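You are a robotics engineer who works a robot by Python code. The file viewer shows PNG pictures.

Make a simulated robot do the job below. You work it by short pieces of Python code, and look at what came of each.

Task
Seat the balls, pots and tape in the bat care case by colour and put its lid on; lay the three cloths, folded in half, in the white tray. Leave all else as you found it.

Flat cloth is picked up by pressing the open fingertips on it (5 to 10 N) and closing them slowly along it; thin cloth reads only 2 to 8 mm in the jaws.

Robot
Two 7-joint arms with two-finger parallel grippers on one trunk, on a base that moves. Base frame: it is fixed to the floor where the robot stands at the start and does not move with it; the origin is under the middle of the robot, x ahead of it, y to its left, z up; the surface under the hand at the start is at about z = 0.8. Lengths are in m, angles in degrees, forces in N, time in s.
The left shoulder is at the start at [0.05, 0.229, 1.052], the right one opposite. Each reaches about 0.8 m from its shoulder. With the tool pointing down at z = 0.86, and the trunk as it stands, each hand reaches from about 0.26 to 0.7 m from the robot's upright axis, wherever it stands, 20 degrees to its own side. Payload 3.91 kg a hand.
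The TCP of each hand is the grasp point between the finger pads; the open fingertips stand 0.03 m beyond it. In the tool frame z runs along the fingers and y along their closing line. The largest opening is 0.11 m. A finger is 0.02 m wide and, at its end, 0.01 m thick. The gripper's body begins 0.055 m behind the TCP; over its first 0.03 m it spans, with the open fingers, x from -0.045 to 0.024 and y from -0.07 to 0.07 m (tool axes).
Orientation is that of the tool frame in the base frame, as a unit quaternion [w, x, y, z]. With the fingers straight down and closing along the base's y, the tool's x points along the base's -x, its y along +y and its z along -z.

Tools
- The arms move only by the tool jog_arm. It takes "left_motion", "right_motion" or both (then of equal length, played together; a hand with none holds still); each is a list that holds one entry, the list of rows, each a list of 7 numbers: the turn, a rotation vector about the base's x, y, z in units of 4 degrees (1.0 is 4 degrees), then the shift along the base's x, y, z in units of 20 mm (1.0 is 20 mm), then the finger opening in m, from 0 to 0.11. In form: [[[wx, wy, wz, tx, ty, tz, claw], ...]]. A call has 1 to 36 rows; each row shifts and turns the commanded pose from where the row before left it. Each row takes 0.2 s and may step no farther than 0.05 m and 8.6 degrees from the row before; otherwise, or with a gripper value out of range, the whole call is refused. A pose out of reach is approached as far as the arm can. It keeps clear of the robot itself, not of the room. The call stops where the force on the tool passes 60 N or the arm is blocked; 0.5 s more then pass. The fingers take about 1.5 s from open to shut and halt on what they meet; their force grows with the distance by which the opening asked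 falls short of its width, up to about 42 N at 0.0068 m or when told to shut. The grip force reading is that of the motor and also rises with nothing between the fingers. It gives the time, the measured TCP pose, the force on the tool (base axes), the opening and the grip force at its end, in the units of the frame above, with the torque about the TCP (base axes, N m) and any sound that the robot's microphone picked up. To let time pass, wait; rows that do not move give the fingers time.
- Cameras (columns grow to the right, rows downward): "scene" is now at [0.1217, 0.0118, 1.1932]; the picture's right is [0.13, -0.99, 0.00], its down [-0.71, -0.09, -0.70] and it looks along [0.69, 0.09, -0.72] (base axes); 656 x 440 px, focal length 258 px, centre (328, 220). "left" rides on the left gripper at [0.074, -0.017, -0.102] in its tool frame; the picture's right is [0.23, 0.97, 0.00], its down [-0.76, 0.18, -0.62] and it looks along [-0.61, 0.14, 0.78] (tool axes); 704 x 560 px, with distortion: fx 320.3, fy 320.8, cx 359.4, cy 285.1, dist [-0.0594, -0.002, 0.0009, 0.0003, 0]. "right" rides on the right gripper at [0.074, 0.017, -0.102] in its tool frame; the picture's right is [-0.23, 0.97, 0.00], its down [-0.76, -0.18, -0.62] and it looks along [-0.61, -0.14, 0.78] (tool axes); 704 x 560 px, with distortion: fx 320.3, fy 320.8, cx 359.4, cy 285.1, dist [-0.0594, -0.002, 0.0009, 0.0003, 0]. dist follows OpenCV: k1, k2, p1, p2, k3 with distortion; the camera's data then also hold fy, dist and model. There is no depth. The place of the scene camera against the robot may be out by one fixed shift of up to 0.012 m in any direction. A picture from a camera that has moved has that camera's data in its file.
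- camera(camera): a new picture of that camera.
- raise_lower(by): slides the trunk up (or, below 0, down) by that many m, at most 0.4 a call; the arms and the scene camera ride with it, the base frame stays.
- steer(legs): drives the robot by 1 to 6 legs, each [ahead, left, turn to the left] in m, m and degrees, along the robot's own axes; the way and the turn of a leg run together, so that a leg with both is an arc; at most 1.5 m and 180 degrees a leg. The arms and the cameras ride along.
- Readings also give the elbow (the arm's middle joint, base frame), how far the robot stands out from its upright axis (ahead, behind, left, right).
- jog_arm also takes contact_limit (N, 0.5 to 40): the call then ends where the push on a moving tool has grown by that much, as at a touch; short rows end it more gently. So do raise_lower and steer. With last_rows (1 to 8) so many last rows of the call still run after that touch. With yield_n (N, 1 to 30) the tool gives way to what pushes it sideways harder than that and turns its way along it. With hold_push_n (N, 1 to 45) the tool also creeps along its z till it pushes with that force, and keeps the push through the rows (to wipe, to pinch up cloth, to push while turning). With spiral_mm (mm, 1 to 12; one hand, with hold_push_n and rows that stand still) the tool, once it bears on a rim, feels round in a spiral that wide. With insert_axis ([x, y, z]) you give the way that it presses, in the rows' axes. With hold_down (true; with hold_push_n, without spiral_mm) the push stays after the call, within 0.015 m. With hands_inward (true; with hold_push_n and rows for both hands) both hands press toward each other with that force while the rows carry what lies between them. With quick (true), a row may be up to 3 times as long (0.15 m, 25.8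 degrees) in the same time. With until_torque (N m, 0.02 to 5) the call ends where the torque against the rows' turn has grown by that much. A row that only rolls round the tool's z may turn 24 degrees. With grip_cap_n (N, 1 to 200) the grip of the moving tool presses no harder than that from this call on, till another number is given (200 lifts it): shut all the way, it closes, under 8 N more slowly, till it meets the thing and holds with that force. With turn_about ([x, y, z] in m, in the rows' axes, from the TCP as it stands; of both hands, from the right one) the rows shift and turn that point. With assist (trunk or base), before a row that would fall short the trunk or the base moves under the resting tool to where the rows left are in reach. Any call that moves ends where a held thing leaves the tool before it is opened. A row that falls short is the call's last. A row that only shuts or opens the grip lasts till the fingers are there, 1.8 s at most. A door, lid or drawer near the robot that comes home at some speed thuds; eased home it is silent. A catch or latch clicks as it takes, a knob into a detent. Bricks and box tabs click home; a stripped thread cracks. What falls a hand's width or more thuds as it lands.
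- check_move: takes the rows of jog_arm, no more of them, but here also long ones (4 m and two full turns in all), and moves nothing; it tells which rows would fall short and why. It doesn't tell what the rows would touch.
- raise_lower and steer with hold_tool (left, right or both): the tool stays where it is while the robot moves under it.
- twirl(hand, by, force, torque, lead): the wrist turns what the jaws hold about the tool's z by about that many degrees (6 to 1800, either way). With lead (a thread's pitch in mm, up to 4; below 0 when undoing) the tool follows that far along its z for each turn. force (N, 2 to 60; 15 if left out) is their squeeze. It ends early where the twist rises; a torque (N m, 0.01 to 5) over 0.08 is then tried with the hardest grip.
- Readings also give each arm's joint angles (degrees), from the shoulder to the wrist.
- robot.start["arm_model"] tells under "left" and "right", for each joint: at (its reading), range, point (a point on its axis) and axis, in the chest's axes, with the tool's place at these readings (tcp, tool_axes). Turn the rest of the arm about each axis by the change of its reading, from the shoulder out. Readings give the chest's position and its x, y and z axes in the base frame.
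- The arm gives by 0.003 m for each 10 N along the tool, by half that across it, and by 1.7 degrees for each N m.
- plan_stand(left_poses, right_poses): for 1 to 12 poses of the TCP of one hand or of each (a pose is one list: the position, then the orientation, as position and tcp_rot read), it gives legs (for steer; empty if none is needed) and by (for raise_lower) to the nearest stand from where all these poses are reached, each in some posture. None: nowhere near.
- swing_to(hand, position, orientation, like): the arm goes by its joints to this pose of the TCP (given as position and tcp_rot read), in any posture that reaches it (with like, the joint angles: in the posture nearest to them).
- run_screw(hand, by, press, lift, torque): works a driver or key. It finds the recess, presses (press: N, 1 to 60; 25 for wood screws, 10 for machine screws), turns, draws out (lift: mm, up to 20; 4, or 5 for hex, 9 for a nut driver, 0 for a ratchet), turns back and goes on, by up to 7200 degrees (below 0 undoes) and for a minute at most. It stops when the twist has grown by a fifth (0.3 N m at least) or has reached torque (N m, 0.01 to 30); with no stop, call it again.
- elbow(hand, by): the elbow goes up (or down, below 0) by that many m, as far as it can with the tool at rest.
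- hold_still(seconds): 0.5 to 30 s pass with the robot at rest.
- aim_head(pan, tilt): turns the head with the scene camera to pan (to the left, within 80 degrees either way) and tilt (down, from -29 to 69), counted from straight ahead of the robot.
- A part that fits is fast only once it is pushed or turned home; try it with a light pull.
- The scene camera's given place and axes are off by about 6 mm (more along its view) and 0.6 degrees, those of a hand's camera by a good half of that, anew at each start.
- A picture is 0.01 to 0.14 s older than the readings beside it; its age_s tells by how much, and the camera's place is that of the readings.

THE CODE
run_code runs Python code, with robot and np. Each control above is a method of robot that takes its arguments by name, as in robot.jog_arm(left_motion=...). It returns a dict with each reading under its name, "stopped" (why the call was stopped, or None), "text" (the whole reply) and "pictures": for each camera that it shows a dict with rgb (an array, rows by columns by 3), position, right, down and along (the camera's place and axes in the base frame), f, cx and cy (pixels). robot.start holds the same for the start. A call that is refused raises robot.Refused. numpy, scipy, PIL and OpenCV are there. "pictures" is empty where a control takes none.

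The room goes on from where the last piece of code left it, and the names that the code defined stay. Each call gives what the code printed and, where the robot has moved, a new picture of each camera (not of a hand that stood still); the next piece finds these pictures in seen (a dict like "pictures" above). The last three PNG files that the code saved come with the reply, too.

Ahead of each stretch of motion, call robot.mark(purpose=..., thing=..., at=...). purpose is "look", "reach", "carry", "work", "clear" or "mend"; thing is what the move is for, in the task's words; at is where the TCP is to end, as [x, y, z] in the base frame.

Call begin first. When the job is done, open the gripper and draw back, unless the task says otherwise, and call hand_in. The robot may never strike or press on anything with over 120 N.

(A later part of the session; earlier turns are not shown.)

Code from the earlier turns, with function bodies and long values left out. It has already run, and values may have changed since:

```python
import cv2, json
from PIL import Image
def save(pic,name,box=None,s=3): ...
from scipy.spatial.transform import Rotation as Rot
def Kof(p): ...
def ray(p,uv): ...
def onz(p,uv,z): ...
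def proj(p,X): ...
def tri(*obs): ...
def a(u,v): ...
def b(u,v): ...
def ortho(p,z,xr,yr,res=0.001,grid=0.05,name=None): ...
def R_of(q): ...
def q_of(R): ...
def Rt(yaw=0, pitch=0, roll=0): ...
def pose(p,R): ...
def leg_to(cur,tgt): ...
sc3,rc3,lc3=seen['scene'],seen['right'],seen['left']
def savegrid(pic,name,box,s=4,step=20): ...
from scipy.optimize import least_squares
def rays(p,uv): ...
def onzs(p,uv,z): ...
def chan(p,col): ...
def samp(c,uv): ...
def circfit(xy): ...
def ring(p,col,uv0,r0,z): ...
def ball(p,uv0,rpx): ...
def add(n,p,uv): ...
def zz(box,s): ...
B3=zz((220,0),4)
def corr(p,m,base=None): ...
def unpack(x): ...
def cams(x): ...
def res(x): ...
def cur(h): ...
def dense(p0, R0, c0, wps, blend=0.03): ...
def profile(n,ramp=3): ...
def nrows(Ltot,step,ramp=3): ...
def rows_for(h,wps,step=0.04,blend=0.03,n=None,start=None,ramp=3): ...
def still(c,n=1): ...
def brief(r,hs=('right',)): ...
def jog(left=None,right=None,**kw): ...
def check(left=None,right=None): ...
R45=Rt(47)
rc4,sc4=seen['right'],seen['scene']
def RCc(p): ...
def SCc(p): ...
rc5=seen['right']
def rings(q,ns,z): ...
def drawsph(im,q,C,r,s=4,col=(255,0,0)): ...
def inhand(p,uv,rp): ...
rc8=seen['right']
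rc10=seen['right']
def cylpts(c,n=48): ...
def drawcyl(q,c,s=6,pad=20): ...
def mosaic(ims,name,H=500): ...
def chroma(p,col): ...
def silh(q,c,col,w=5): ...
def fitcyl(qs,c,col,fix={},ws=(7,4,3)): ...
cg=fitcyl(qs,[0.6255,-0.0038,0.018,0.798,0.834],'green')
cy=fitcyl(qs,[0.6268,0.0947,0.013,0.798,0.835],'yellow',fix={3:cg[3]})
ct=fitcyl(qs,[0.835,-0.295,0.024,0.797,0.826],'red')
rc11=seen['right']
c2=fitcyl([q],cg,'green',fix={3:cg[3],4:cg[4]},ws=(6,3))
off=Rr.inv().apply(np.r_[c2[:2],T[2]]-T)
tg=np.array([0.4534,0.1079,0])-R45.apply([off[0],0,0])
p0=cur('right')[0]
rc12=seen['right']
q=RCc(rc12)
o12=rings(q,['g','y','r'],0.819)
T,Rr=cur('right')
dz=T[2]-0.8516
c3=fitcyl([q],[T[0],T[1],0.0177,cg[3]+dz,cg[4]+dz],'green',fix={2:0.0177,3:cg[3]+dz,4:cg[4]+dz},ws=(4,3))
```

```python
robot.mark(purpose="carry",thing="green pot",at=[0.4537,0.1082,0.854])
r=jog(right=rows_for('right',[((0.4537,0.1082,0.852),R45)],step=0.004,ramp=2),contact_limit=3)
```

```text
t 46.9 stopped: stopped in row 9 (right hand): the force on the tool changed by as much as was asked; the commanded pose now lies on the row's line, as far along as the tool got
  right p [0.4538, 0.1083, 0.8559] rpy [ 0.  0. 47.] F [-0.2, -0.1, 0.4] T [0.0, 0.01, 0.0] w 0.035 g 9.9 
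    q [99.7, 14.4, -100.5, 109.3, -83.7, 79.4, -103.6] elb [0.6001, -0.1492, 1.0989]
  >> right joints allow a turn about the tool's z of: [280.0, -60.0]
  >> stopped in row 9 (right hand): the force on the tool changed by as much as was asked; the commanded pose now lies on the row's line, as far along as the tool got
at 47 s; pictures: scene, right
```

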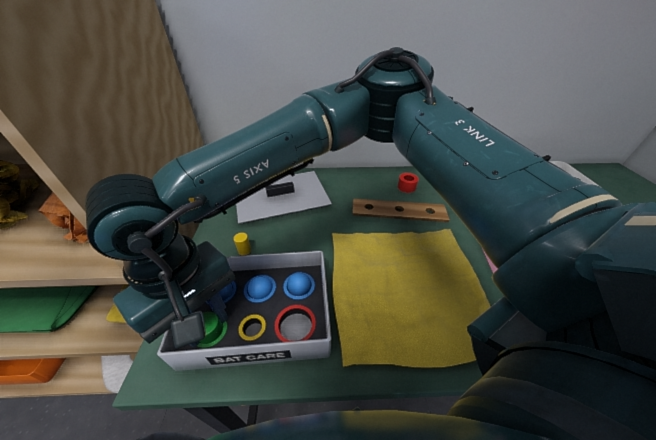

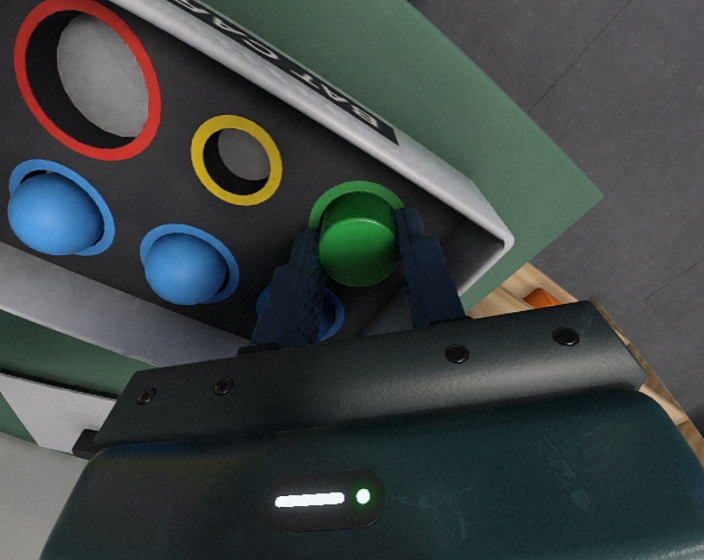

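```python
rc13=seen['right']
p0=cur('right')[0]
robot.mark(purpose="clear",thing="green pot",at=[p0[0],p0[1],0.91])
r=jog(right=still(0.044))
robot.mark(purpose="reach",thing="yellow pot",at=[0.6252,0.0938,0.8515])
r=jog(right=rows_for('right',[((p0[0],p0[1],0.912),None,0.044),((0.6252,0.0938,0.912),R45,0.044),((0.6252,0.0938,0.8515),)],step=0.035,blend=0.022)+still(0.044))
```

```text
t 47.4 stopped: None
  right p [0.4539, 0.1083, 0.8559] rpy [ 0.  0. 47.] F [-0.2, 0.0, 0.0] T [0.0, -0.02, 0.0] w 0.0442 g 0.0 
    q [99.7, 14.4, -100.5, 109.3, -83.7, 79.4, -103.6] elb [0.6001, -0.1492, 1.0989]
  >> right joints allow a turn about the tool's z of: [280.0, -60.0]
t 50.0 stopped: None
  right p [0.6248, 0.0936, 0.8507] rpy [ 0.   0.1 47. ] F [0.0, 0.1, 0.0] T [-0.01, 0.0, 0.0] w 0.0442 g 0.0 
    q [96.1, 25.1, -100.6, 88.1, -84.1, 82.3, -135.0] elb [0.6159, -0.204, 1.079]
  >> right joints allow a turn about the tool's z of: [310.0, -30.0]
at 50 s; pictures: scene, right
```

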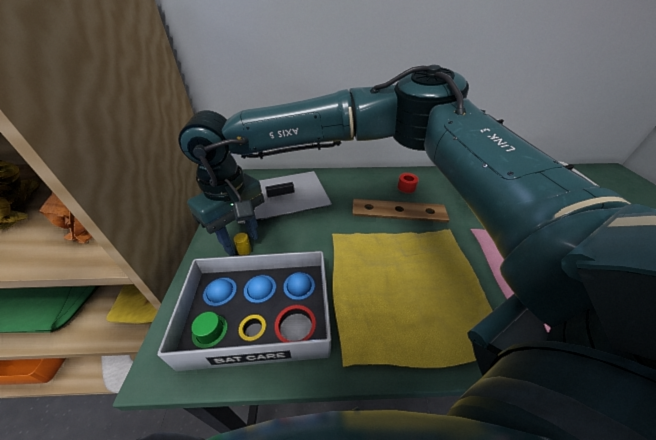

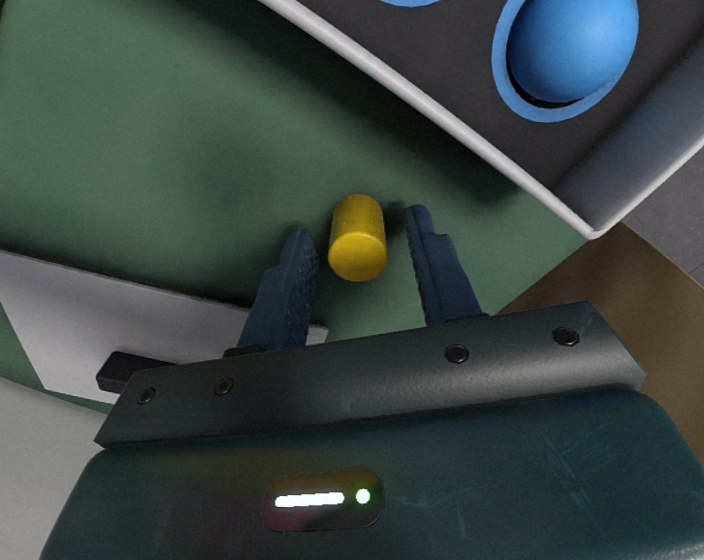

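```python
rc14=seen['right'];q=RCc(rc14)
c2=fitcyl([q],cy,'yellow',fix={3:cg[3],4:cg[4]},ws=(6,3))
T,Rr=cur('right');off=Rr.inv().apply(np.r_[c2[:2],T[2]]-T);print(off)
assert abs(off[0])<0.003
robot.mark(purpose="reach",thing="yellow pot",at=[0.6252,0.0938,0.8515])
r=jog(right=still(0.0),grip_cap_n=12);zg=cur('right')[0][2]
tg=np.array([0.4563,0.046,0])-R45.apply([off[0],0,0])
robot.mark(purpose="carry",thing="yellow pot",at=[tg[0],tg[1],0.855])
p0=cur('right')[0]
r=jog(right=rows_for('right',[((p0[0],p0[1],0.935),),((tg[0],tg[1],0.935),R45),((tg[0],tg[1],0.881),)],step=0.035,blend=0.025))
```

```text
yellow [0.6261 0.0937 0.0127 0.7973 0.8374] 0.4422316233175536 76
[-0.001  -0.0009 -0.    ]
t 51.8 stopped: None
  right p [0.6246, 0.0936, 0.8516] rpy [ 0.   0.1 47. ] F [-0.1, 0.1, -0.1] T [0.0, 0.0, 0.0] w 0.0253 g 9.4 
    q [96.2, 25.2, -100.5, 88.1, -84.0, 82.4, -135.0] elb [0.6161, -0.2041, 1.0801]
  >> right joints allow a turn about the tool's z of: [310.0, -30.0]
t 54.4 stopped: None
  right p [0.4557, 0.0453, 0.8806] rpy [ 0.  0. 47.] F [-0.1, 0.2, -0.1] T [-0.03, -0.01, 0.0] w 0.0253 g 8.4 
    q [103.2, 25.4, -98.9, 122.3, -81.5, 81.1, -101.7] elb [0.6109, -0.208, 1.1138]
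  >> right joints allow a turn about the tool's z of: [320.0, -70.0]
at 54 s; pictures: scene, right
```

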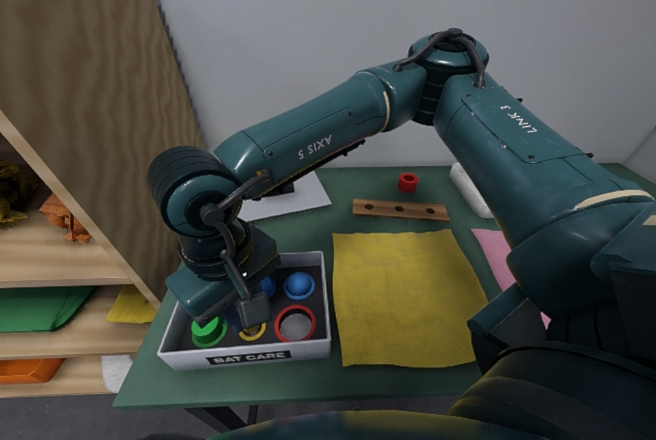

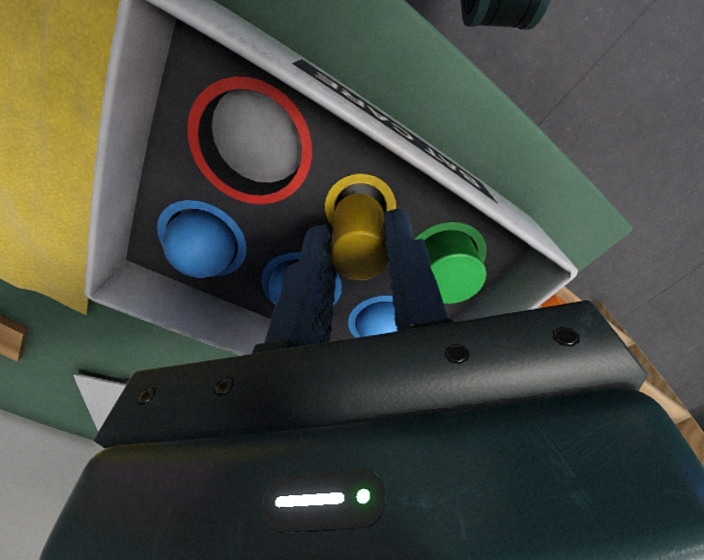

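```python
rc15=seen['right'];q=RCc(rc15)
o15=rings(q,['y','r'],0.819)
T,Rr=cur('right');dz=T[2]-zg
c3=fitcyl([q],[T[0],T[1],0.0128,cg[3]+dz,cg[4]+dz],'yellow',fix={2:0.0128,3:cg[3]+dz,4:cg[4]+dz},ws=(4,3))
mosaic([drawcyl(q,c3),drawcyl(q,[0.4563,0.046,0.0196,0.819,0.819001])],'a.png',700)
```

```text
y fail too many indices for array: array is 1-dimensional, but 2 were indexed
r [ 0.4588 -0.0179  0.819 ] 0.028 0.0047 4e-05 55 d [0.0006 0.0007]
yellow [0.457  0.0459 0.0128 0.8263 0.8664] 0.8382398119955496 63
at 54 s; pictures: a.png
```

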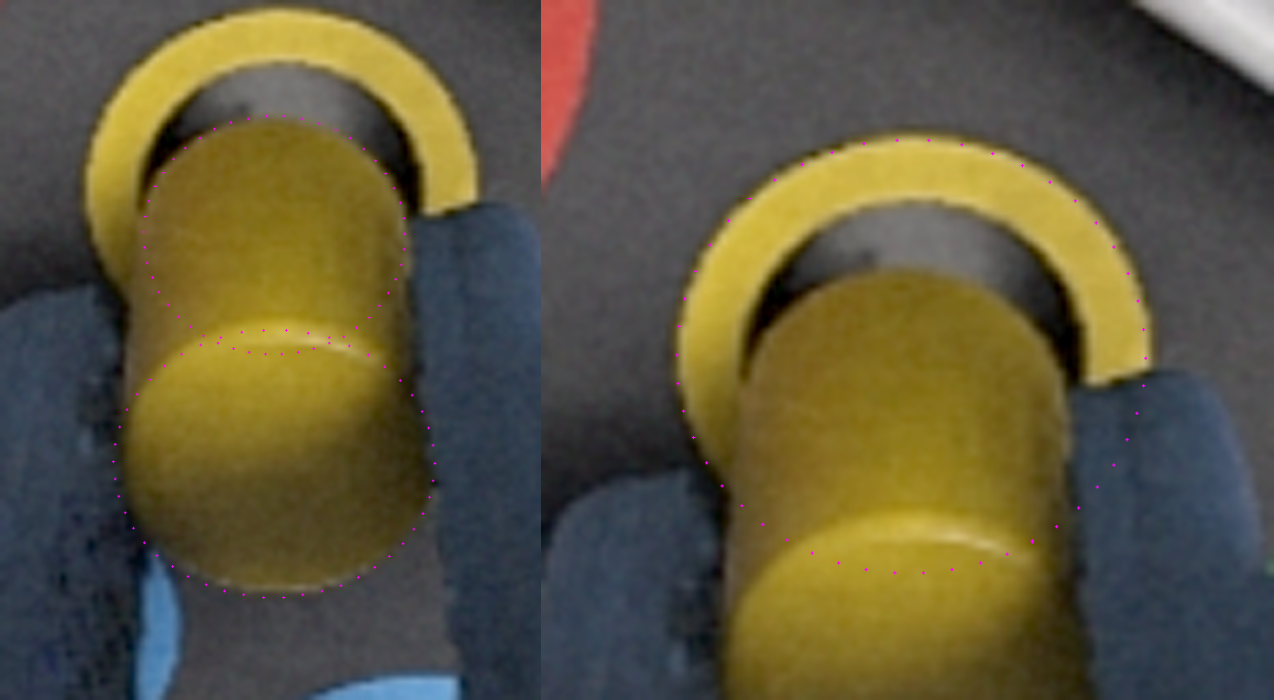

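```python
robot.mark(purpose="carry",thing="yellow pot",at=[0.4549,0.0454,0.855])
r=jog(right=rows_for('right',[((0.4549,0.0454,0.877),R45),((0.4549,0.0454,0.853),)],step=0.004,ramp=2,blend=0.001),contact_limit=3)
```

```text
t 56.7 stopped: stopped in row 8 (right hand): the force on the tool changed by as much as was asked; the commanded pose now lies on the row's line, as far along as the tool got
  right p [0.4549, 0.0452, 0.856] rpy [ 0.  0. 47.] F [-0.2, 0.2, 0.4] T [-0.03, -0.03, 0.0] w 0.0253 g 8.8 
    q [100.6, 24.9, -101.3, 122.5, -85.5, 79.2, -100.8] elb [0.613, -0.2041, 1.1002]
  >> right joints allow a turn about the tool's z of: [310.0, -70.0]
  >> stopped in row 8 (right hand): the force on the tool changed by as much as was asked; the commanded pose now lies on the row's line, as far along as the tool got
at 57 s; pictures: scene, right
```

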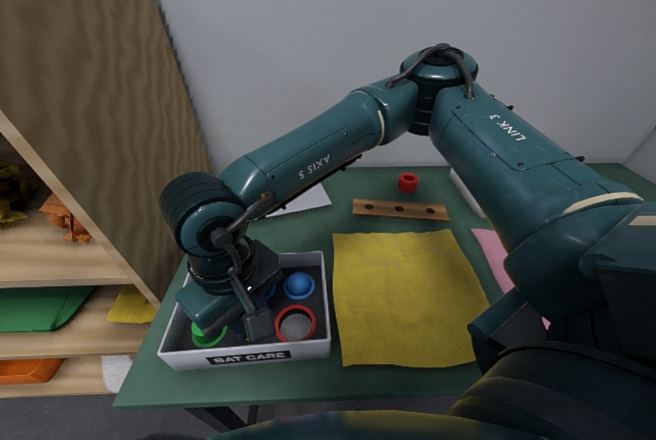

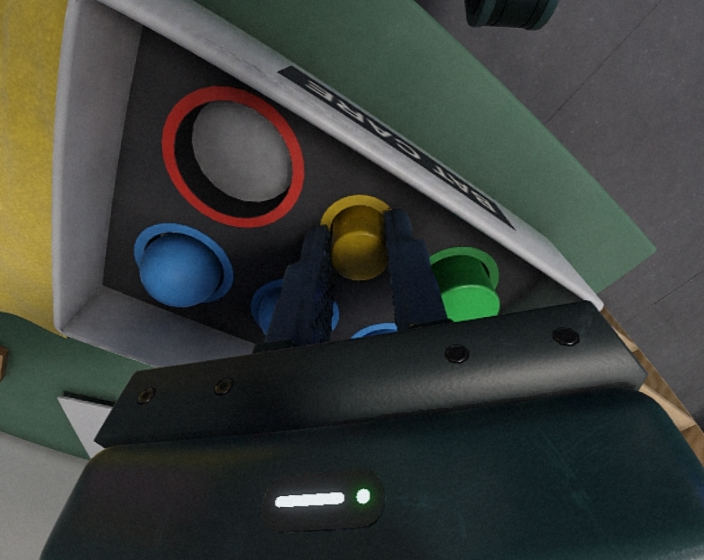

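```python
rc16=seen['right']
p0=cur('right')[0]
R5=Rt(5)
rw=rows_for('right',[((p0[0],p0[1],0.915),None,0.034),((0.835,-0.296,0.915),R5,0.066),((0.835,-0.296,0.868),)],step=0.04,blend=0.025)
check(right=rw)
robot.mark(purpose="clear",thing="yellow pot",at=[p0[0],p0[1],0.915])
r=jog(right=still(0.034))
robot.mark(purpose="reach",thing="tape",at=[0.835,-0.296,0.846])
r=jog(right=rows_for('right',[((p0[0],p0[1],0.915),None,0.034),((0.835,-0.296,0.915),R5,0.066),((0.835,-0.296,0.868),)],step=0.04,blend=0.025))
```

```text
every row is in reach
t 57.2 stopped: None
  right p [0.4549, 0.0452, 0.8559] rpy [ 0.  0. 47.] F [0.0, 0.2, 0.0] T [-0.02, 0.0, 0.0] w 0.0343 g 0.2 
    q [100.6, 24.9, -101.3, 122.5, -85.5, 79.2, -100.8] elb [0.613, -0.2041, 1.1002]
  >> right joints allow a turn about the tool's z of: [310.0, -70.0]
t 61.4 stopped: None
  right p [0.8353, -0.2965, 0.8677] rpy [0.1 0.2 4.9] F [-0.1, 0.0, 0.1] T [0.0, -0.03, 0.0] w 0.0661 g 0.1 
    q [100.0, 68.1, -103.6, 67.9, -84.8, 87.5, -155.6] elb [0.565, -0.4261, 1.07]
  >> right joints allow a turn about the tool's z of: [320.0, -10.0]
at 61 s; pictures: scene, right
```

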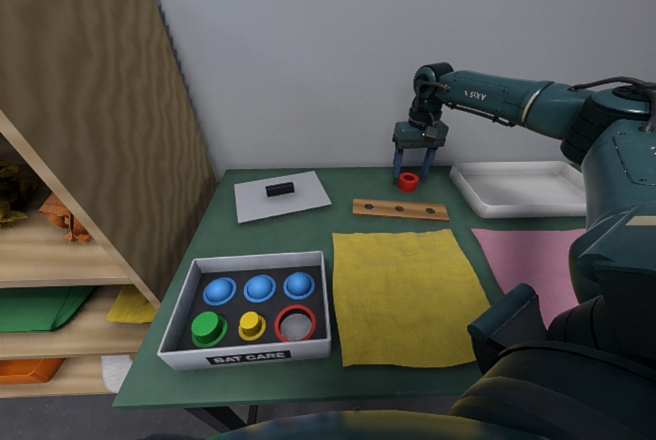

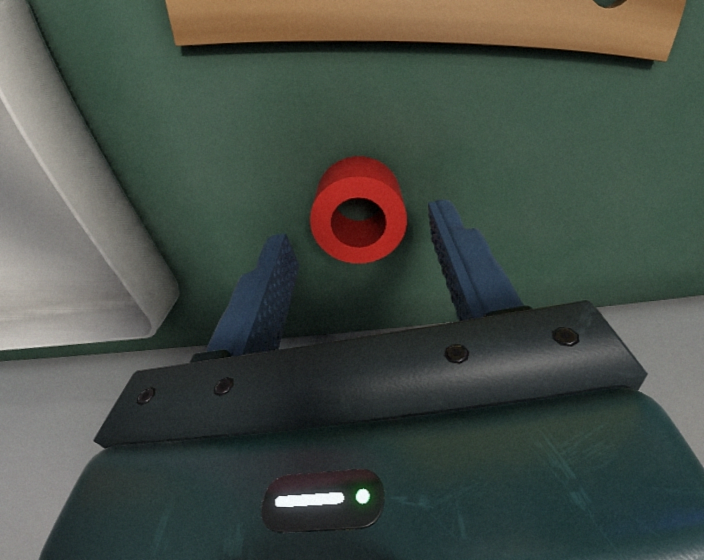

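```python
rc17,sc17=seen['right'],seen['scene']
qs=[RCc(p) for p in (rc4,rc17)]
ct=fitcyl(qs,ct,'red',ws=(6,4,3))
ct1=fitcyl([qs[1]],ct,'red',fix={2:0.024},ws=(4,3))
mosaic([drawcyl(q,ct) for q in qs],'a.png',400)
# case rim: outer corners in hand pictures
savegrid(rc15,'b.png',(60,0,620,380),2.7)
savegrid(rc5,'c.png',(300,0,700,380),3)
```

```text
red [ 0.8351 -0.2968  0.0242  0.7955  0.8251] 0.36499550959217686 129
red [ 0.8343 -0.2968  0.024   0.7958  0.8263] 0.11260322628675112 64
at 61 s; pictures: a.png, b.png, c.png
```

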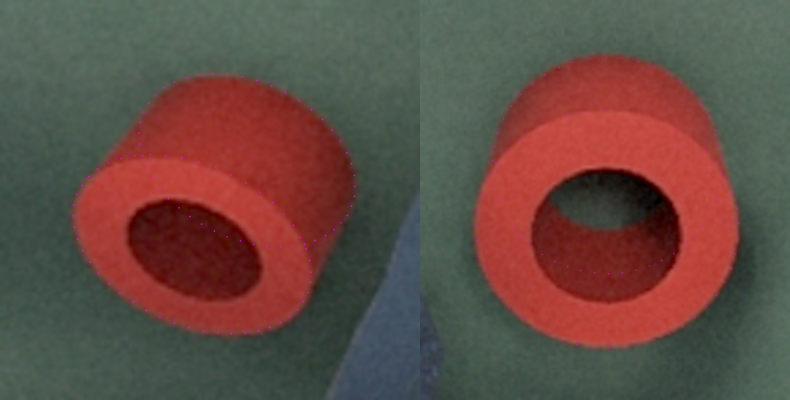

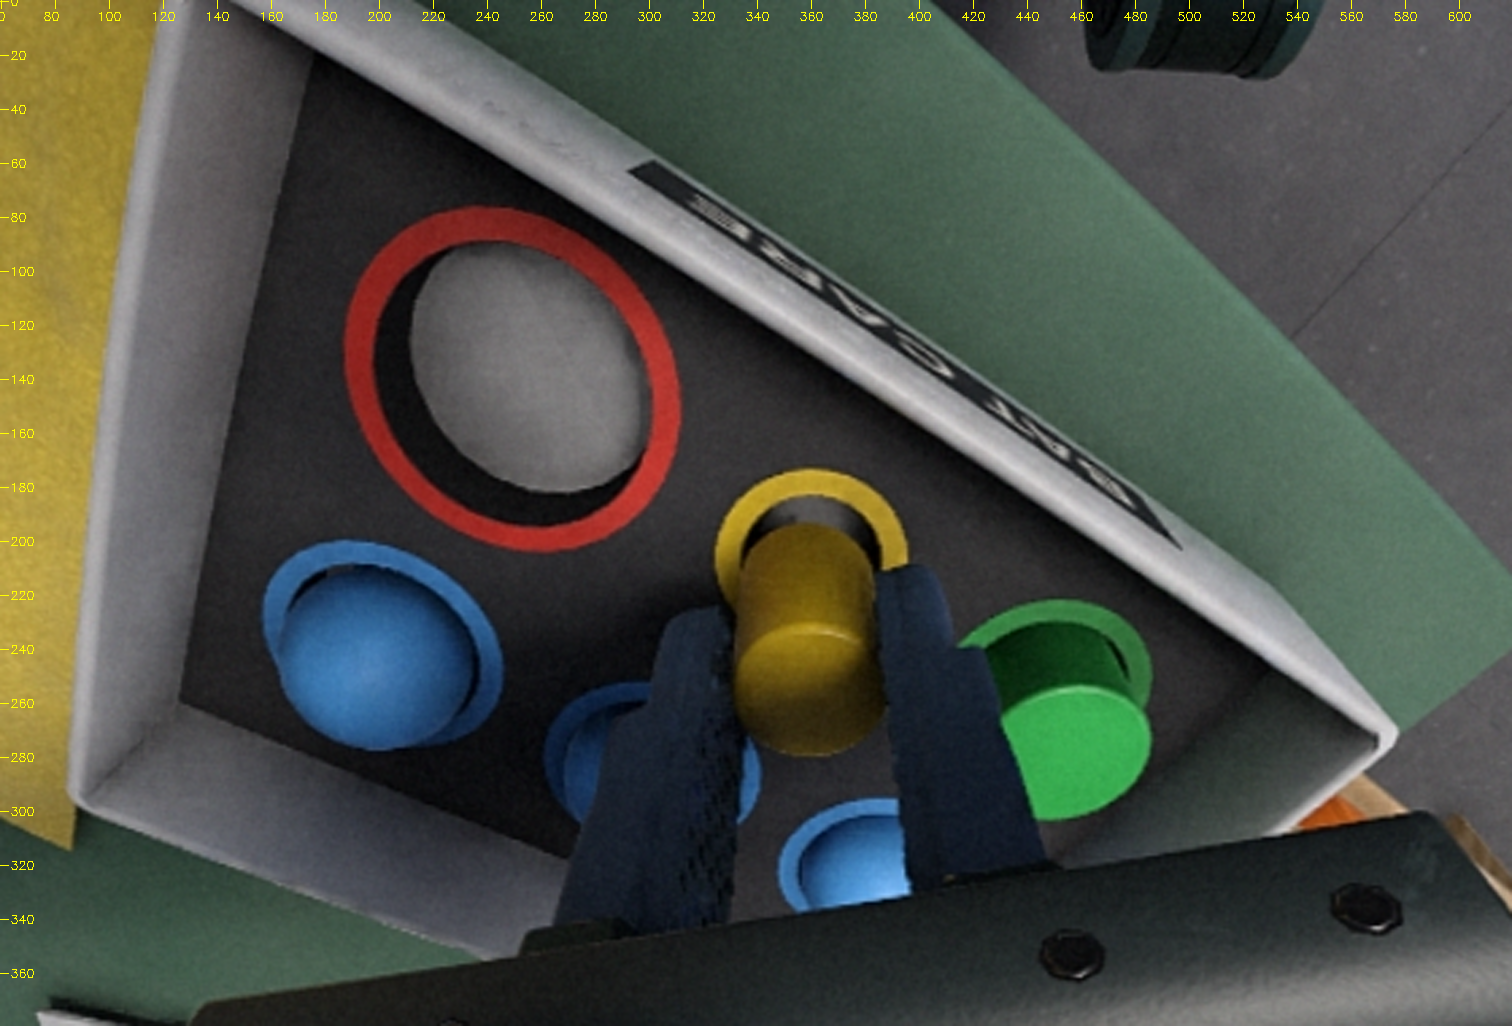

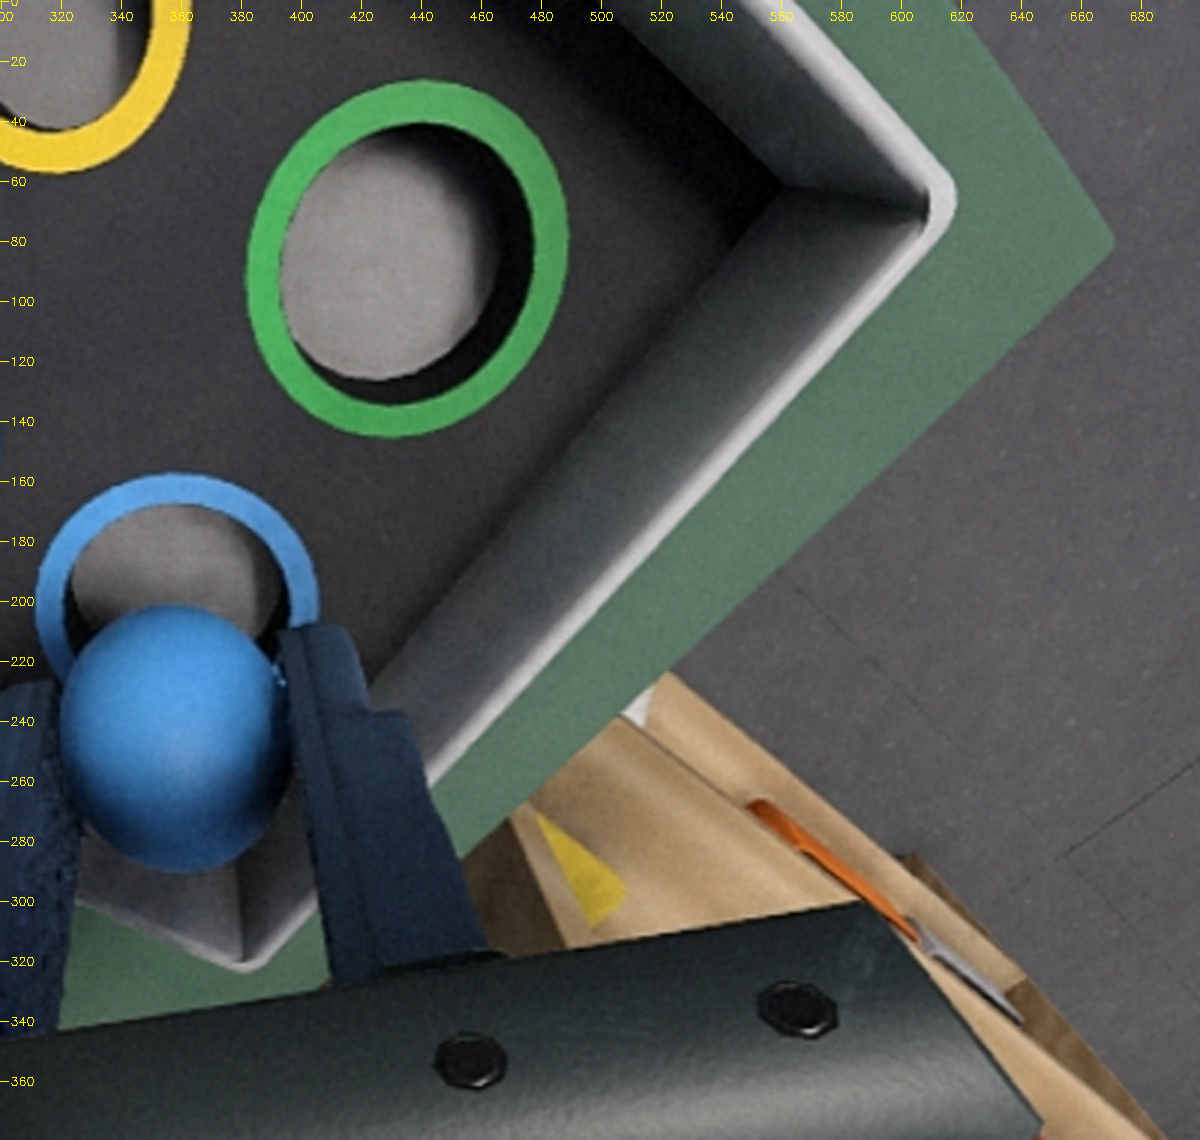

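```python
E=zz((60,0),2.7);G=zz((300,0),3)
print('NL inner top',tri((RCc(rc15),E(1380,742)),(RCc(rc5),G(930,207))))
print('FL inner top',onz(RCc(rc5),G(245,960),0.853))
print('FR inner top',tri((RCc(rc15),E(88,795)),(RCc(rc3),B3(82,548))))
print('foam FR',tri((RCc(rc15),E(180,702)),(RCc(rc3),B3(129,505))),onz(RCc(rc15),E(180,702),0.819))
print('foam NL',onz(RCc(rc5),G(782,186),0.819),'foam FL',onz(RCc(rc3),B3(1028,735),0.819))
ims=[]
for p in (rc3,rc5,rc8,rc10,rc12,rc15):
    ortho(RCc(p),0.853,(0.39,0.59),(-0.09,0.18),0.0004,grid=0.02,name='t.png');ims.append(np.array(Image.open('t.png')))
Image.fromarray(np.concatenate([np.concatenate(ims[:3],1),np.concatenate(ims[3:],1)],0)).save('a.png')
import os;os.remove('t.png')
```

```text
NL inner top (array([0.4106, 0.1455, 0.8552]), [0.0002, 0.0002])
FL inner top [0.5594 0.1531 0.853 ]
FR inner top (array([ 0.5676, -0.0591,  0.8528]), [0.0, 0.0])
foam FR (array([ 0.5669, -0.0586,  0.8193]), [0.0003, 0.0003]) [ 0.5672 -0.0584  0.819 ]
foam NL [0.4111 0.1458 0.819 ] foam FL [0.5574 0.1527 0.819 ]
at 61 s; pictures: none, as the robot has not moved
```

```python
robot.mark(purpose="reach",thing="tape",at=[0.8346,-0.2968,0.8465])
r=jog(right=rows_for('right',[((0.8346,-0.2968,0.8465),R5,0.062)],step=0.012)+still(0.062)+still(0.0),grip_cap_n=12)
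T,Rr=cur('right');zg=T[2];off=Rr.inv().apply(np.array([0.8346,-0.2968,T[2]])-T);print(off)
assert 0.043<r['right_width']<0.05
R40=Rt(40)
tg=np.array([0.4588,-0.018,0])-R40.apply([off[0],0,0])
robot.mark(purpose="carry",thing="tape",at=[tg[0],tg[1],0.851])
r=jog(right=rows_for('right',[((T[0],T[1],0.93),),((tg[0],tg[1],0.93),R40),((tg[0],tg[1],0.877),)],step=0.04,blend=0.025))
```

```text
t 63.7 stopped: None
  right p [0.834, -0.2966, 0.8471] rpy [-0.4 -0.3  4.8] F [0.1, 0.2, 0.1] T [-0.01, -0.01, 0.0] w 0.0467 g 11.1 
    q [97.6, 68.5, -103.9, 69.1, -85.4, 84.4, -154.8] elb [0.5639, -0.428, 1.0638]
  >> right joints allow a turn about the tool's z of: [320.0, -10.0]
[-0.0006 -0.0002  0.    ]
t 67.8 stopped: None
  right p [0.4585, -0.0188, 0.8769] rpy [ 0.4  0.4 40.1] F [-0.1, 0.0, -0.3] T [0.0, -0.02, 0.0] w 0.0467 g 10.8 
    q [104.5, 37.4, -100.7, 134.0, -82.6, 80.5, -95.2] elb [0.613, -0.274, 1.1121]
  >> right joints allow a turn about the tool's z of: [270.0, -70.0]
at 68 s; pictures: scene, right
```

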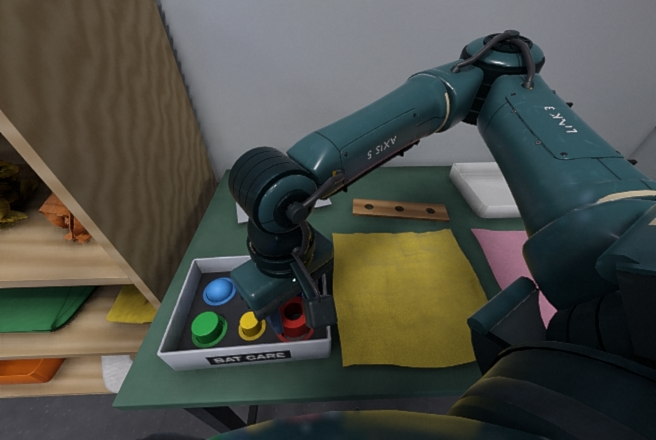

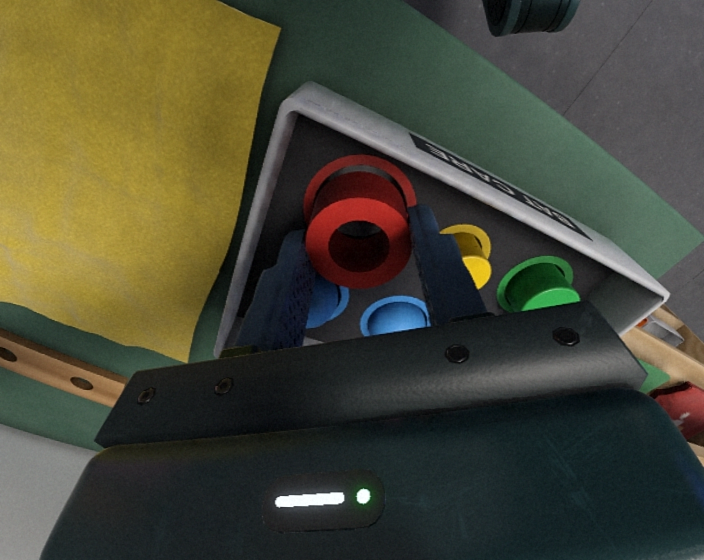

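```python
rc18=seen['right'];q=RCc(rc18)
T,Rr=cur('right');dz=T[2]-zg
c3=fitcyl([q],[T[0],T[1],0.024,0.7958+dz,0.826+dz],'red',fix={2:0.024,3:0.7958+dz,4:0.826+dz},ws=(4,3))
mosaic([drawcyl(q,c3),drawcyl(q,[0.4588,-0.018,0.0305,0.819,0.819001])],'a.png',700)
```

```text
red [ 0.4584 -0.0185  0.024   0.8256  0.8558] 0.3274601994581161 86
at 68 s; pictures: a.png
```

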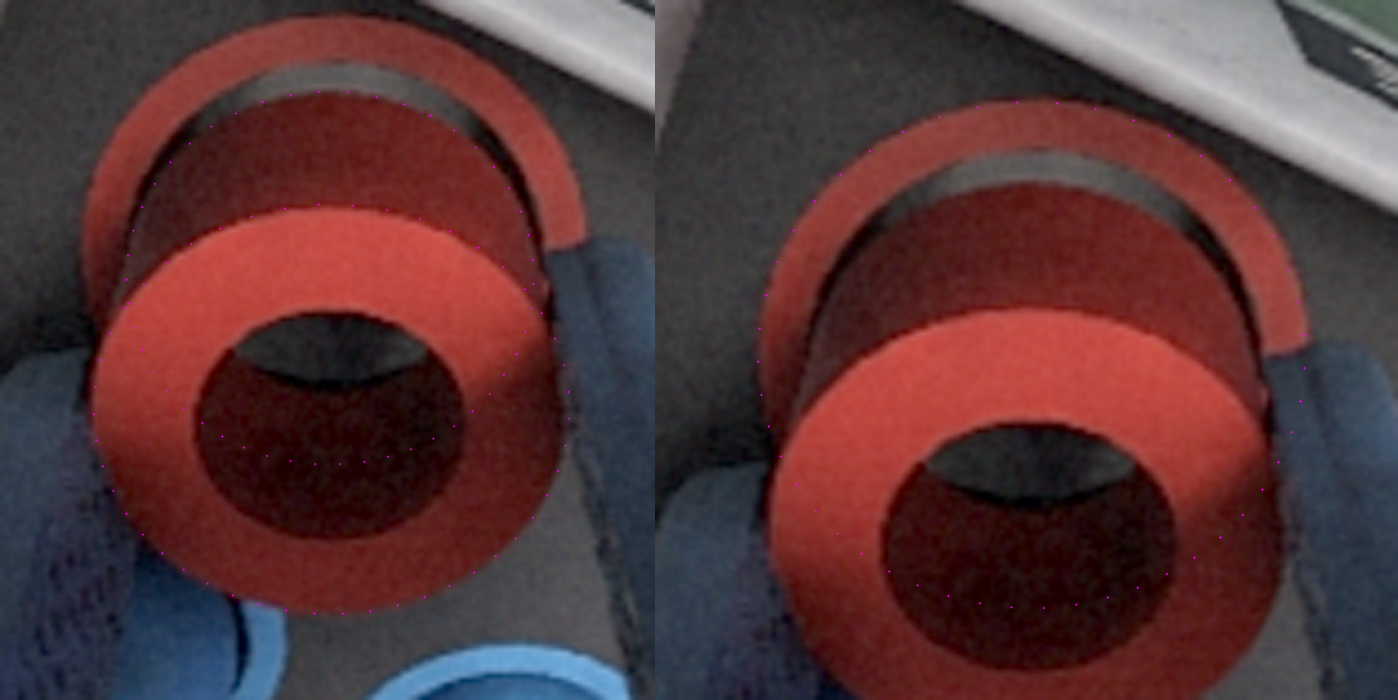

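```python
robot.mark(purpose="carry",thing="tape",at=[0.4588,-0.0184,0.851])
r=jog(right=rows_for('right',[((0.4588,-0.0184,0.873),R40),((0.4588,-0.0184,0.849),)],step=0.004,ramp=2,blend=0.001),contact_limit=3)
```

```text
t 70.0 stopped: stopped in row 8 (right hand): the force on the tool changed by as much as was asked; the commanded pose now lies on the row's line, as far along as the tool got
  right p [0.459, -0.018, 0.8517] rpy [-0.  -0.1 40.1] F [-0.1, 0.1, -0.1] T [-0.01, -0.02, 0.01] w 0.0467 g 11.2 
    q [101.4, 36.6, -103.4, 134.0, -88.0, 79.0, -94.0] elb [0.616, -0.2679, 1.098]
  >> right joints allow a turn about the tool's z of: [260.0, -70.0]
  >> stopped in row 8 (right hand): the force on the tool changed by as much as was asked; the commanded pose now lies on the row's line, as far along as the tool got
at 70 s; pictures: scene, right
```

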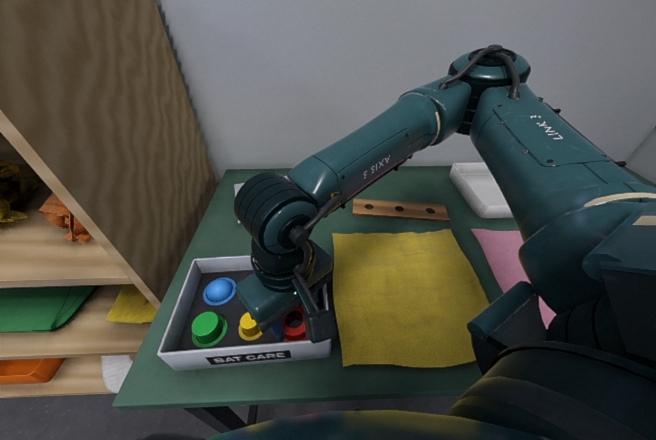

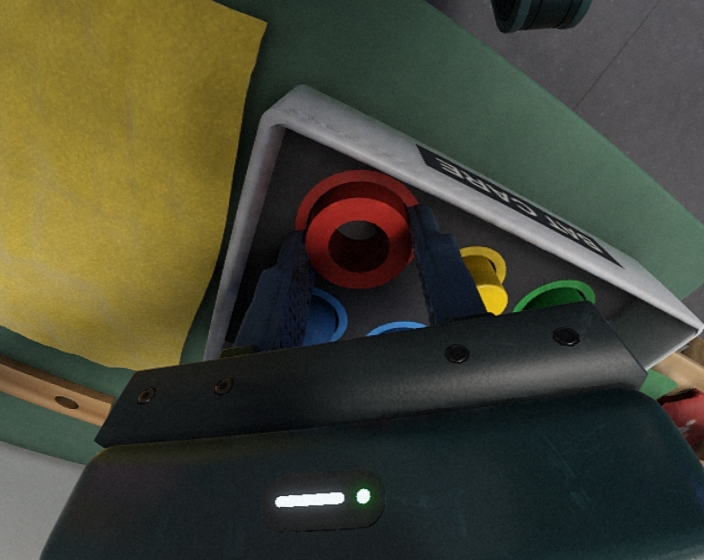

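```python
rc19=seen['right']
H4=zz((440,0),3)
savegrid(rc14,'b.png',(0,230,360,430),4)
savegrid(rc11,'c.png',(100,280,300,400),5)
savegrid(sc17,'a.png',(220,160,345,232),10)
```

```text
at 70 s; pictures: b.png, c.png, a.png
```

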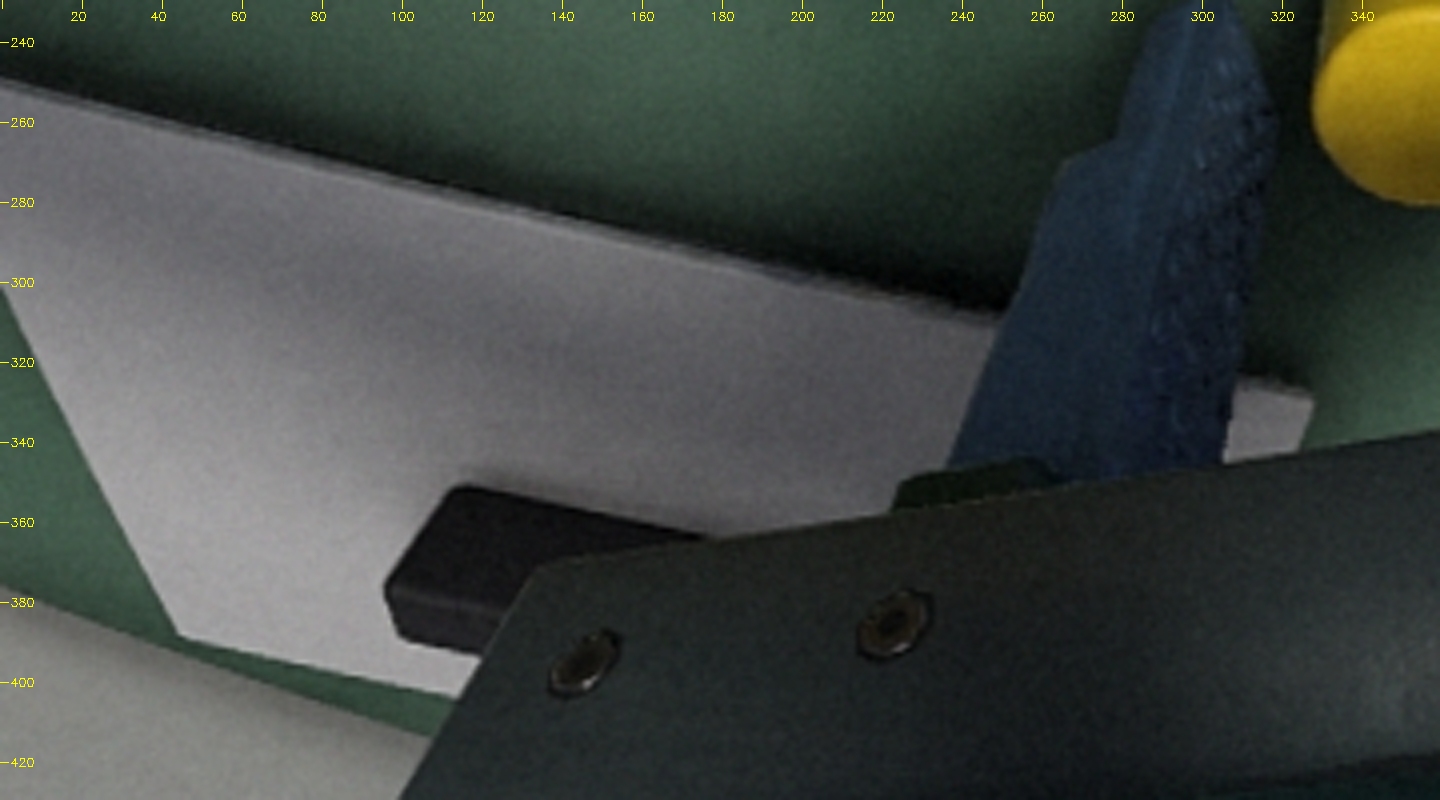

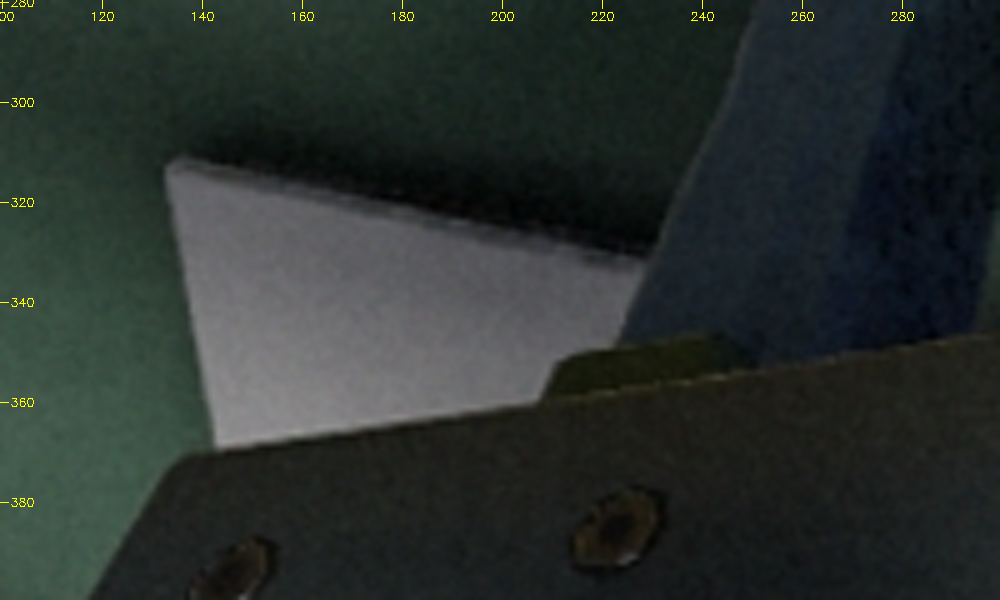

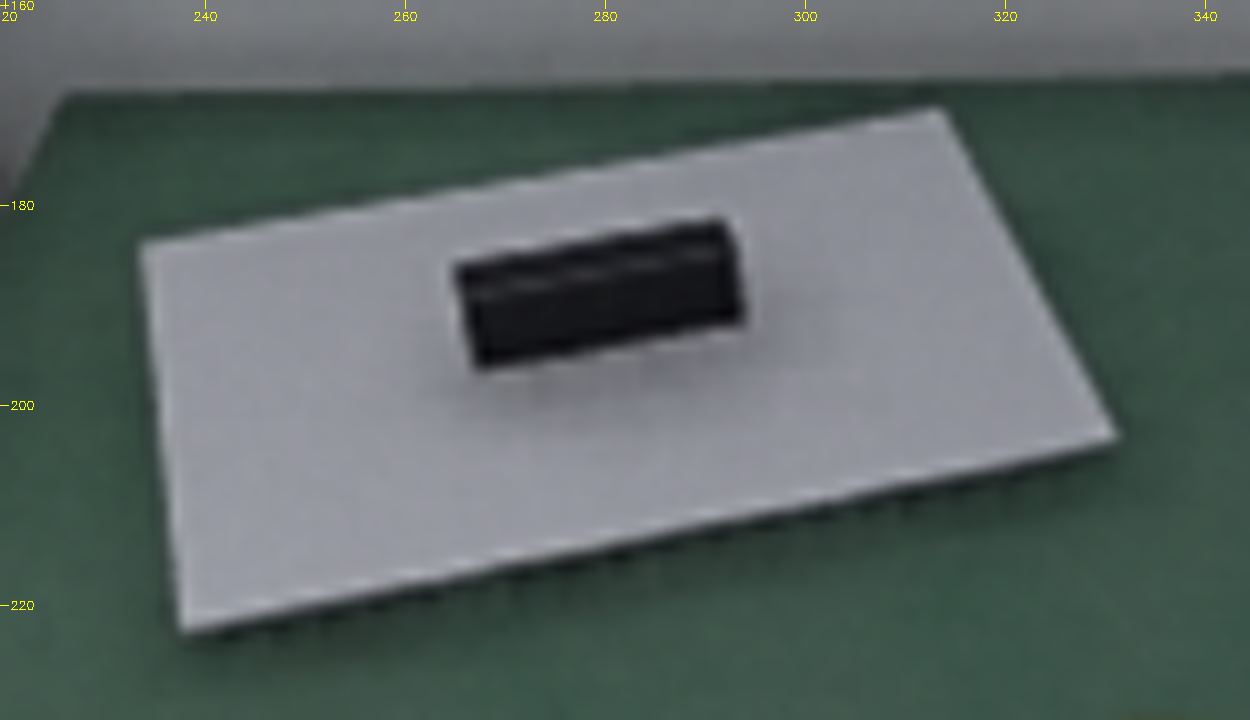

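```python
I14=zz((0,230),4);I11=zz((100,280),5);I17=zz((220,160),10)
q3,q4,q14,q11,s17=RCc(rc3),RCc(rc4),RCc(rc14),RCc(rc11),SCc(sc17)
L={}
L['NL']=tri((q3,B3(695,1128)),(q14,I14(1314,398)),(s17,I17(181,630)))
L['NR']=tri((q4,H4(143,654)),(q11,I11(166,178)),(s17,I17(1118,436)))
L['FL']=tri((q4,H4(767,1006)),(s17,I17(140,243)))
L['FR']=tri((q14,I14(177,635)),(s17,I17(941,107)))
L['h base NR']=tri((q4,H4(410,862)),(q14,I14(455,485)),(q3,B3(255,1288)))
L['h base NL']=tri((q4,H4(660,831)),(q3,B3(457,1290)))
L['h top NL']=tri((q4,H4(720,889)),(q3,B3(458,1337)))
L['h top FL']=tri((q4,H4(693,933)),(q3,B3(455,1367)))
L['h top NR']=tri((q14,I14(383,588)),(q3,B3(245,1336)))
L['h top FR']=tri((q14,I14(398,638)),(q3,B3(251,1366)))
for k,v in L.items(): print(k,v)
```

```text
NL (array([0.706, 0.124, 0.801]), [0.0002, 0.0006, 0.0005])
NR (array([ 0.7605, -0.0899,  0.8068]), [0.0012, 0.0015, 0.0004])
FL (array([0.8497, 0.1645, 0.8072]), [0.0009, 0.0009])
FR (array([ 0.9087, -0.0473,  0.8081]), [0.0003, 0.0003])
h base NR (array([0.8072, 0.0021, 0.8089]), [0.0008, 0.0005, 0.0003])
h base NL (array([0.7887, 0.0681, 0.8082]), [0.0005, 0.0005])
h top NL (array([0.7897, 0.07  , 0.8292]), [0.0002, 0.0002])
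h top FL (array([0.8037, 0.0725, 0.83  ]), [0.0003, 0.0003])
h top NR (array([0.8052, 0.0028, 0.8328]), [0.0, 0.0])
h top FR (array([0.818 , 0.0069, 0.8339]), [0.0001, 0.0001])
at 70 s; pictures: none, as the robot has not moved
```

```python
p0=cur('right')[0]
RL=Rt(-75.3)
wp=[((p0[0],p0[1],0.92),None,0.055),((0.8045,0.038,0.92),RL,0.04),((0.8045,0.038,0.885),)]
check(right=rows_for('right',wp+[((0.8045,0.038,0.84),),((0.8045,0.038,0.91),),((0.489,0.0436,0.92),Rt(-87.35)),((0.489,0.0436,0.88),)],n=36))
robot.mark(purpose="clear",thing="tape",at=[p0[0],p0[1],0.92])
r=jog(right=still(0.055))
robot.mark(purpose="reach",thing="lid",at=[0.8045,0.038,0.841])
r=jog(right=rows_for('right',wp,step=0.042,blend=0.022))
```

```text
every row is in reach
t 70.5 stopped: None
  right p [0.459, -0.018, 0.8517] rpy [-0.  -0.1 40.1] F [-0.3, 0.3, 0.1] T [-0.03, -0.04, 0.0] w 0.0547 g 0.0 
    q [101.4, 36.6, -103.4, 134.0, -88.0, 79.0, -94.0] elb [0.616, -0.2679, 1.098]
  >> right joints allow a turn about the tool's z of: [260.0, -70.0]
t 74.9 stopped: None
  right p [0.8045, 0.038, 0.8844] rpy [ -0.1  -0.2 -75.7] F [-0.1, 0.2, 0.2] T [-0.03, -0.01, 0.0] w 0.0397 g 0.0 
    q [98.3, 22.8, -105.0, 48.2, -76.6, 86.6, -50.3] elb [0.6128, -0.1919, 1.0891]
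  >> right joints allow a turn about the tool's z of: [230.0, -120.0]
at 75 s; pictures: scene, right
```

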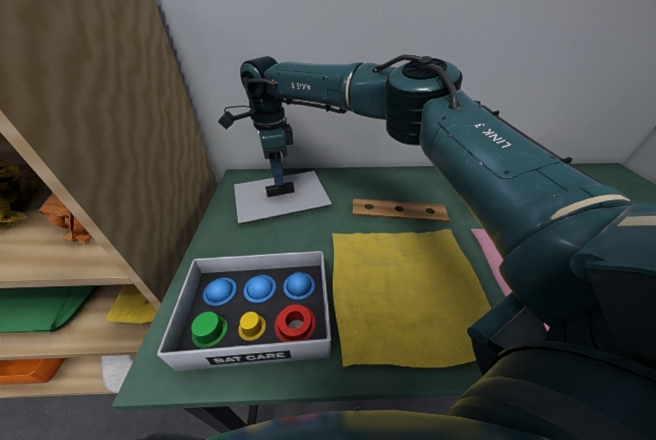

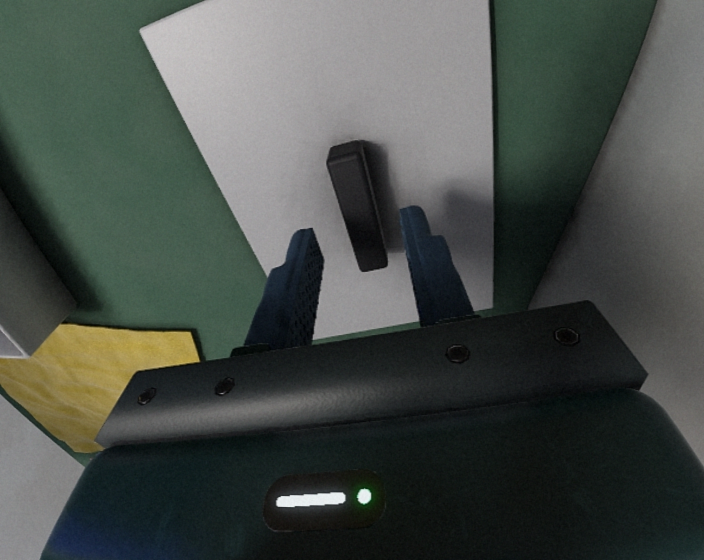

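```python
rc20,sc20=seen['right'],seen['scene']
def rectpts(c,n=30):
    x,y,yaw,ha,hb,z=c;t=np.linspace(-0.95,0.95,n);o=np.ones(n)
    loc=np.concatenate([np.stack([o*ha,t*hb],1),np.stack([-o*ha,t*hb],1),np.stack([t*ha,o*hb],1),np.stack([t*ha,-o*hb],1)])
    nl=np.repeat([[1,0],[-1,0],[0,1],[0,-1]],n,0).astype(float)
    Rm=Rot.from_euler('z',yaw,degrees=True).as_matrix()[:2,:2]
    return np.c_[loc@Rm.T+[x,y],np.full(4*n,z)],np.c_[nl@Rm.T,np.zeros(4*n)],np.repeat(np.arange(4),n)
def fitrect(qs,c,free,ws=(0.008,0.003),minc=25):
    c=np.array(c,float)
    for w in ws:
        P,N,sd=rectpts(c);E=[]
        for q in qs:
            ch=cv2.GaussianBlur(q['rgb'][...,0].astype('f4'),(0,0),0.7);e=[]
            for p,n,s_ in zip(P,N,sd):
                rr=np.linspace(-w,w,61);uv=proj(q,p+rr[:,None]*n);s=samp(ch,uv)
                if np.isnan(s).any() or s[0]-s[-1]<minc or s[0]<90: continue
                i=np.argmin(np.gradient(s));e.append((*uv[i],s_))
            E.append(np.array(e))
        def f(x):
            cc=c.copy();cc[free]=x;o=[]
            for q,e in zip(qs,E):
                X=onzs(q,e[:,:2],cc[5]);l=(X[:,:2]-cc[:2])@Rot.from_euler('z',cc[2],degrees=True).as_matrix()[:2,:2]
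                dd=np.stack([l[:,0]-cc[3],-l[:,0]-cc[3],l[:,1]-cc[4],-l[:,1]-cc[4]],1);o+=list(dd[np.arange(len(e)),e[:,2].astype(int)])
            return np.array(o)*1000
        s=least_squares(f,c[free],loss='cauchy',f_scale=0.4,x_scale=np.array([.001,.001,.3,.001,.001,.001])[free]);c[free]=s.x
    print(c,np.median(np.abs(s.fun)),[np.bincount(e[:,2].astype(int),minlength=4) for e in E]);return c
def drawrect(q,c,name,s=2,col=(255,0,255),im=None):
    if im is None:
        im=cv2.resize(q['rgb'],None,fx=s,fy=s,interpolation=cv2.INTER_CUBIC);im=(255*(im/255.)**0.75).astype('u1')
    P=rectpts(c)[0];P=P[(P-q['position'])@q['along']>0.02]
    for u in proj(q,P): cv2.circle(im,(int((u[0]+.5)*s),int((u[1]+.5)*s)),1,col,-1)
    if name: Image.fromarray(im).save(name)
    return im
q20=RCc(rc20)
cl=fitrect([q20],[0.8045,0.038,14.7,0.0775,0.11,0.807],[0,1,2,3,4])
cl2=fitrect([q20,q4],cl,[0,1,2,3,4,5],ws=(0.004,0.003))
im=drawrect(q20,cl,None);drawrect(q20,[cl[0],cl[1],cl[2],0.0075,0.035,0.831],'a.png',im=im);
```

```text
[ 0.8047  0.0341 15.7415  0.0778  0.1097  0.807 ] 0.08977375014027067 [array([16, 20,  4, 20])]
[ 0.8045  0.0342 15.5818  0.0777  0.1093  0.8074] 0.28642967881551545 [array([16, 20,  5, 19]), array([10, 20,  3,  7])]
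at 75 s; pictures: a.png
```

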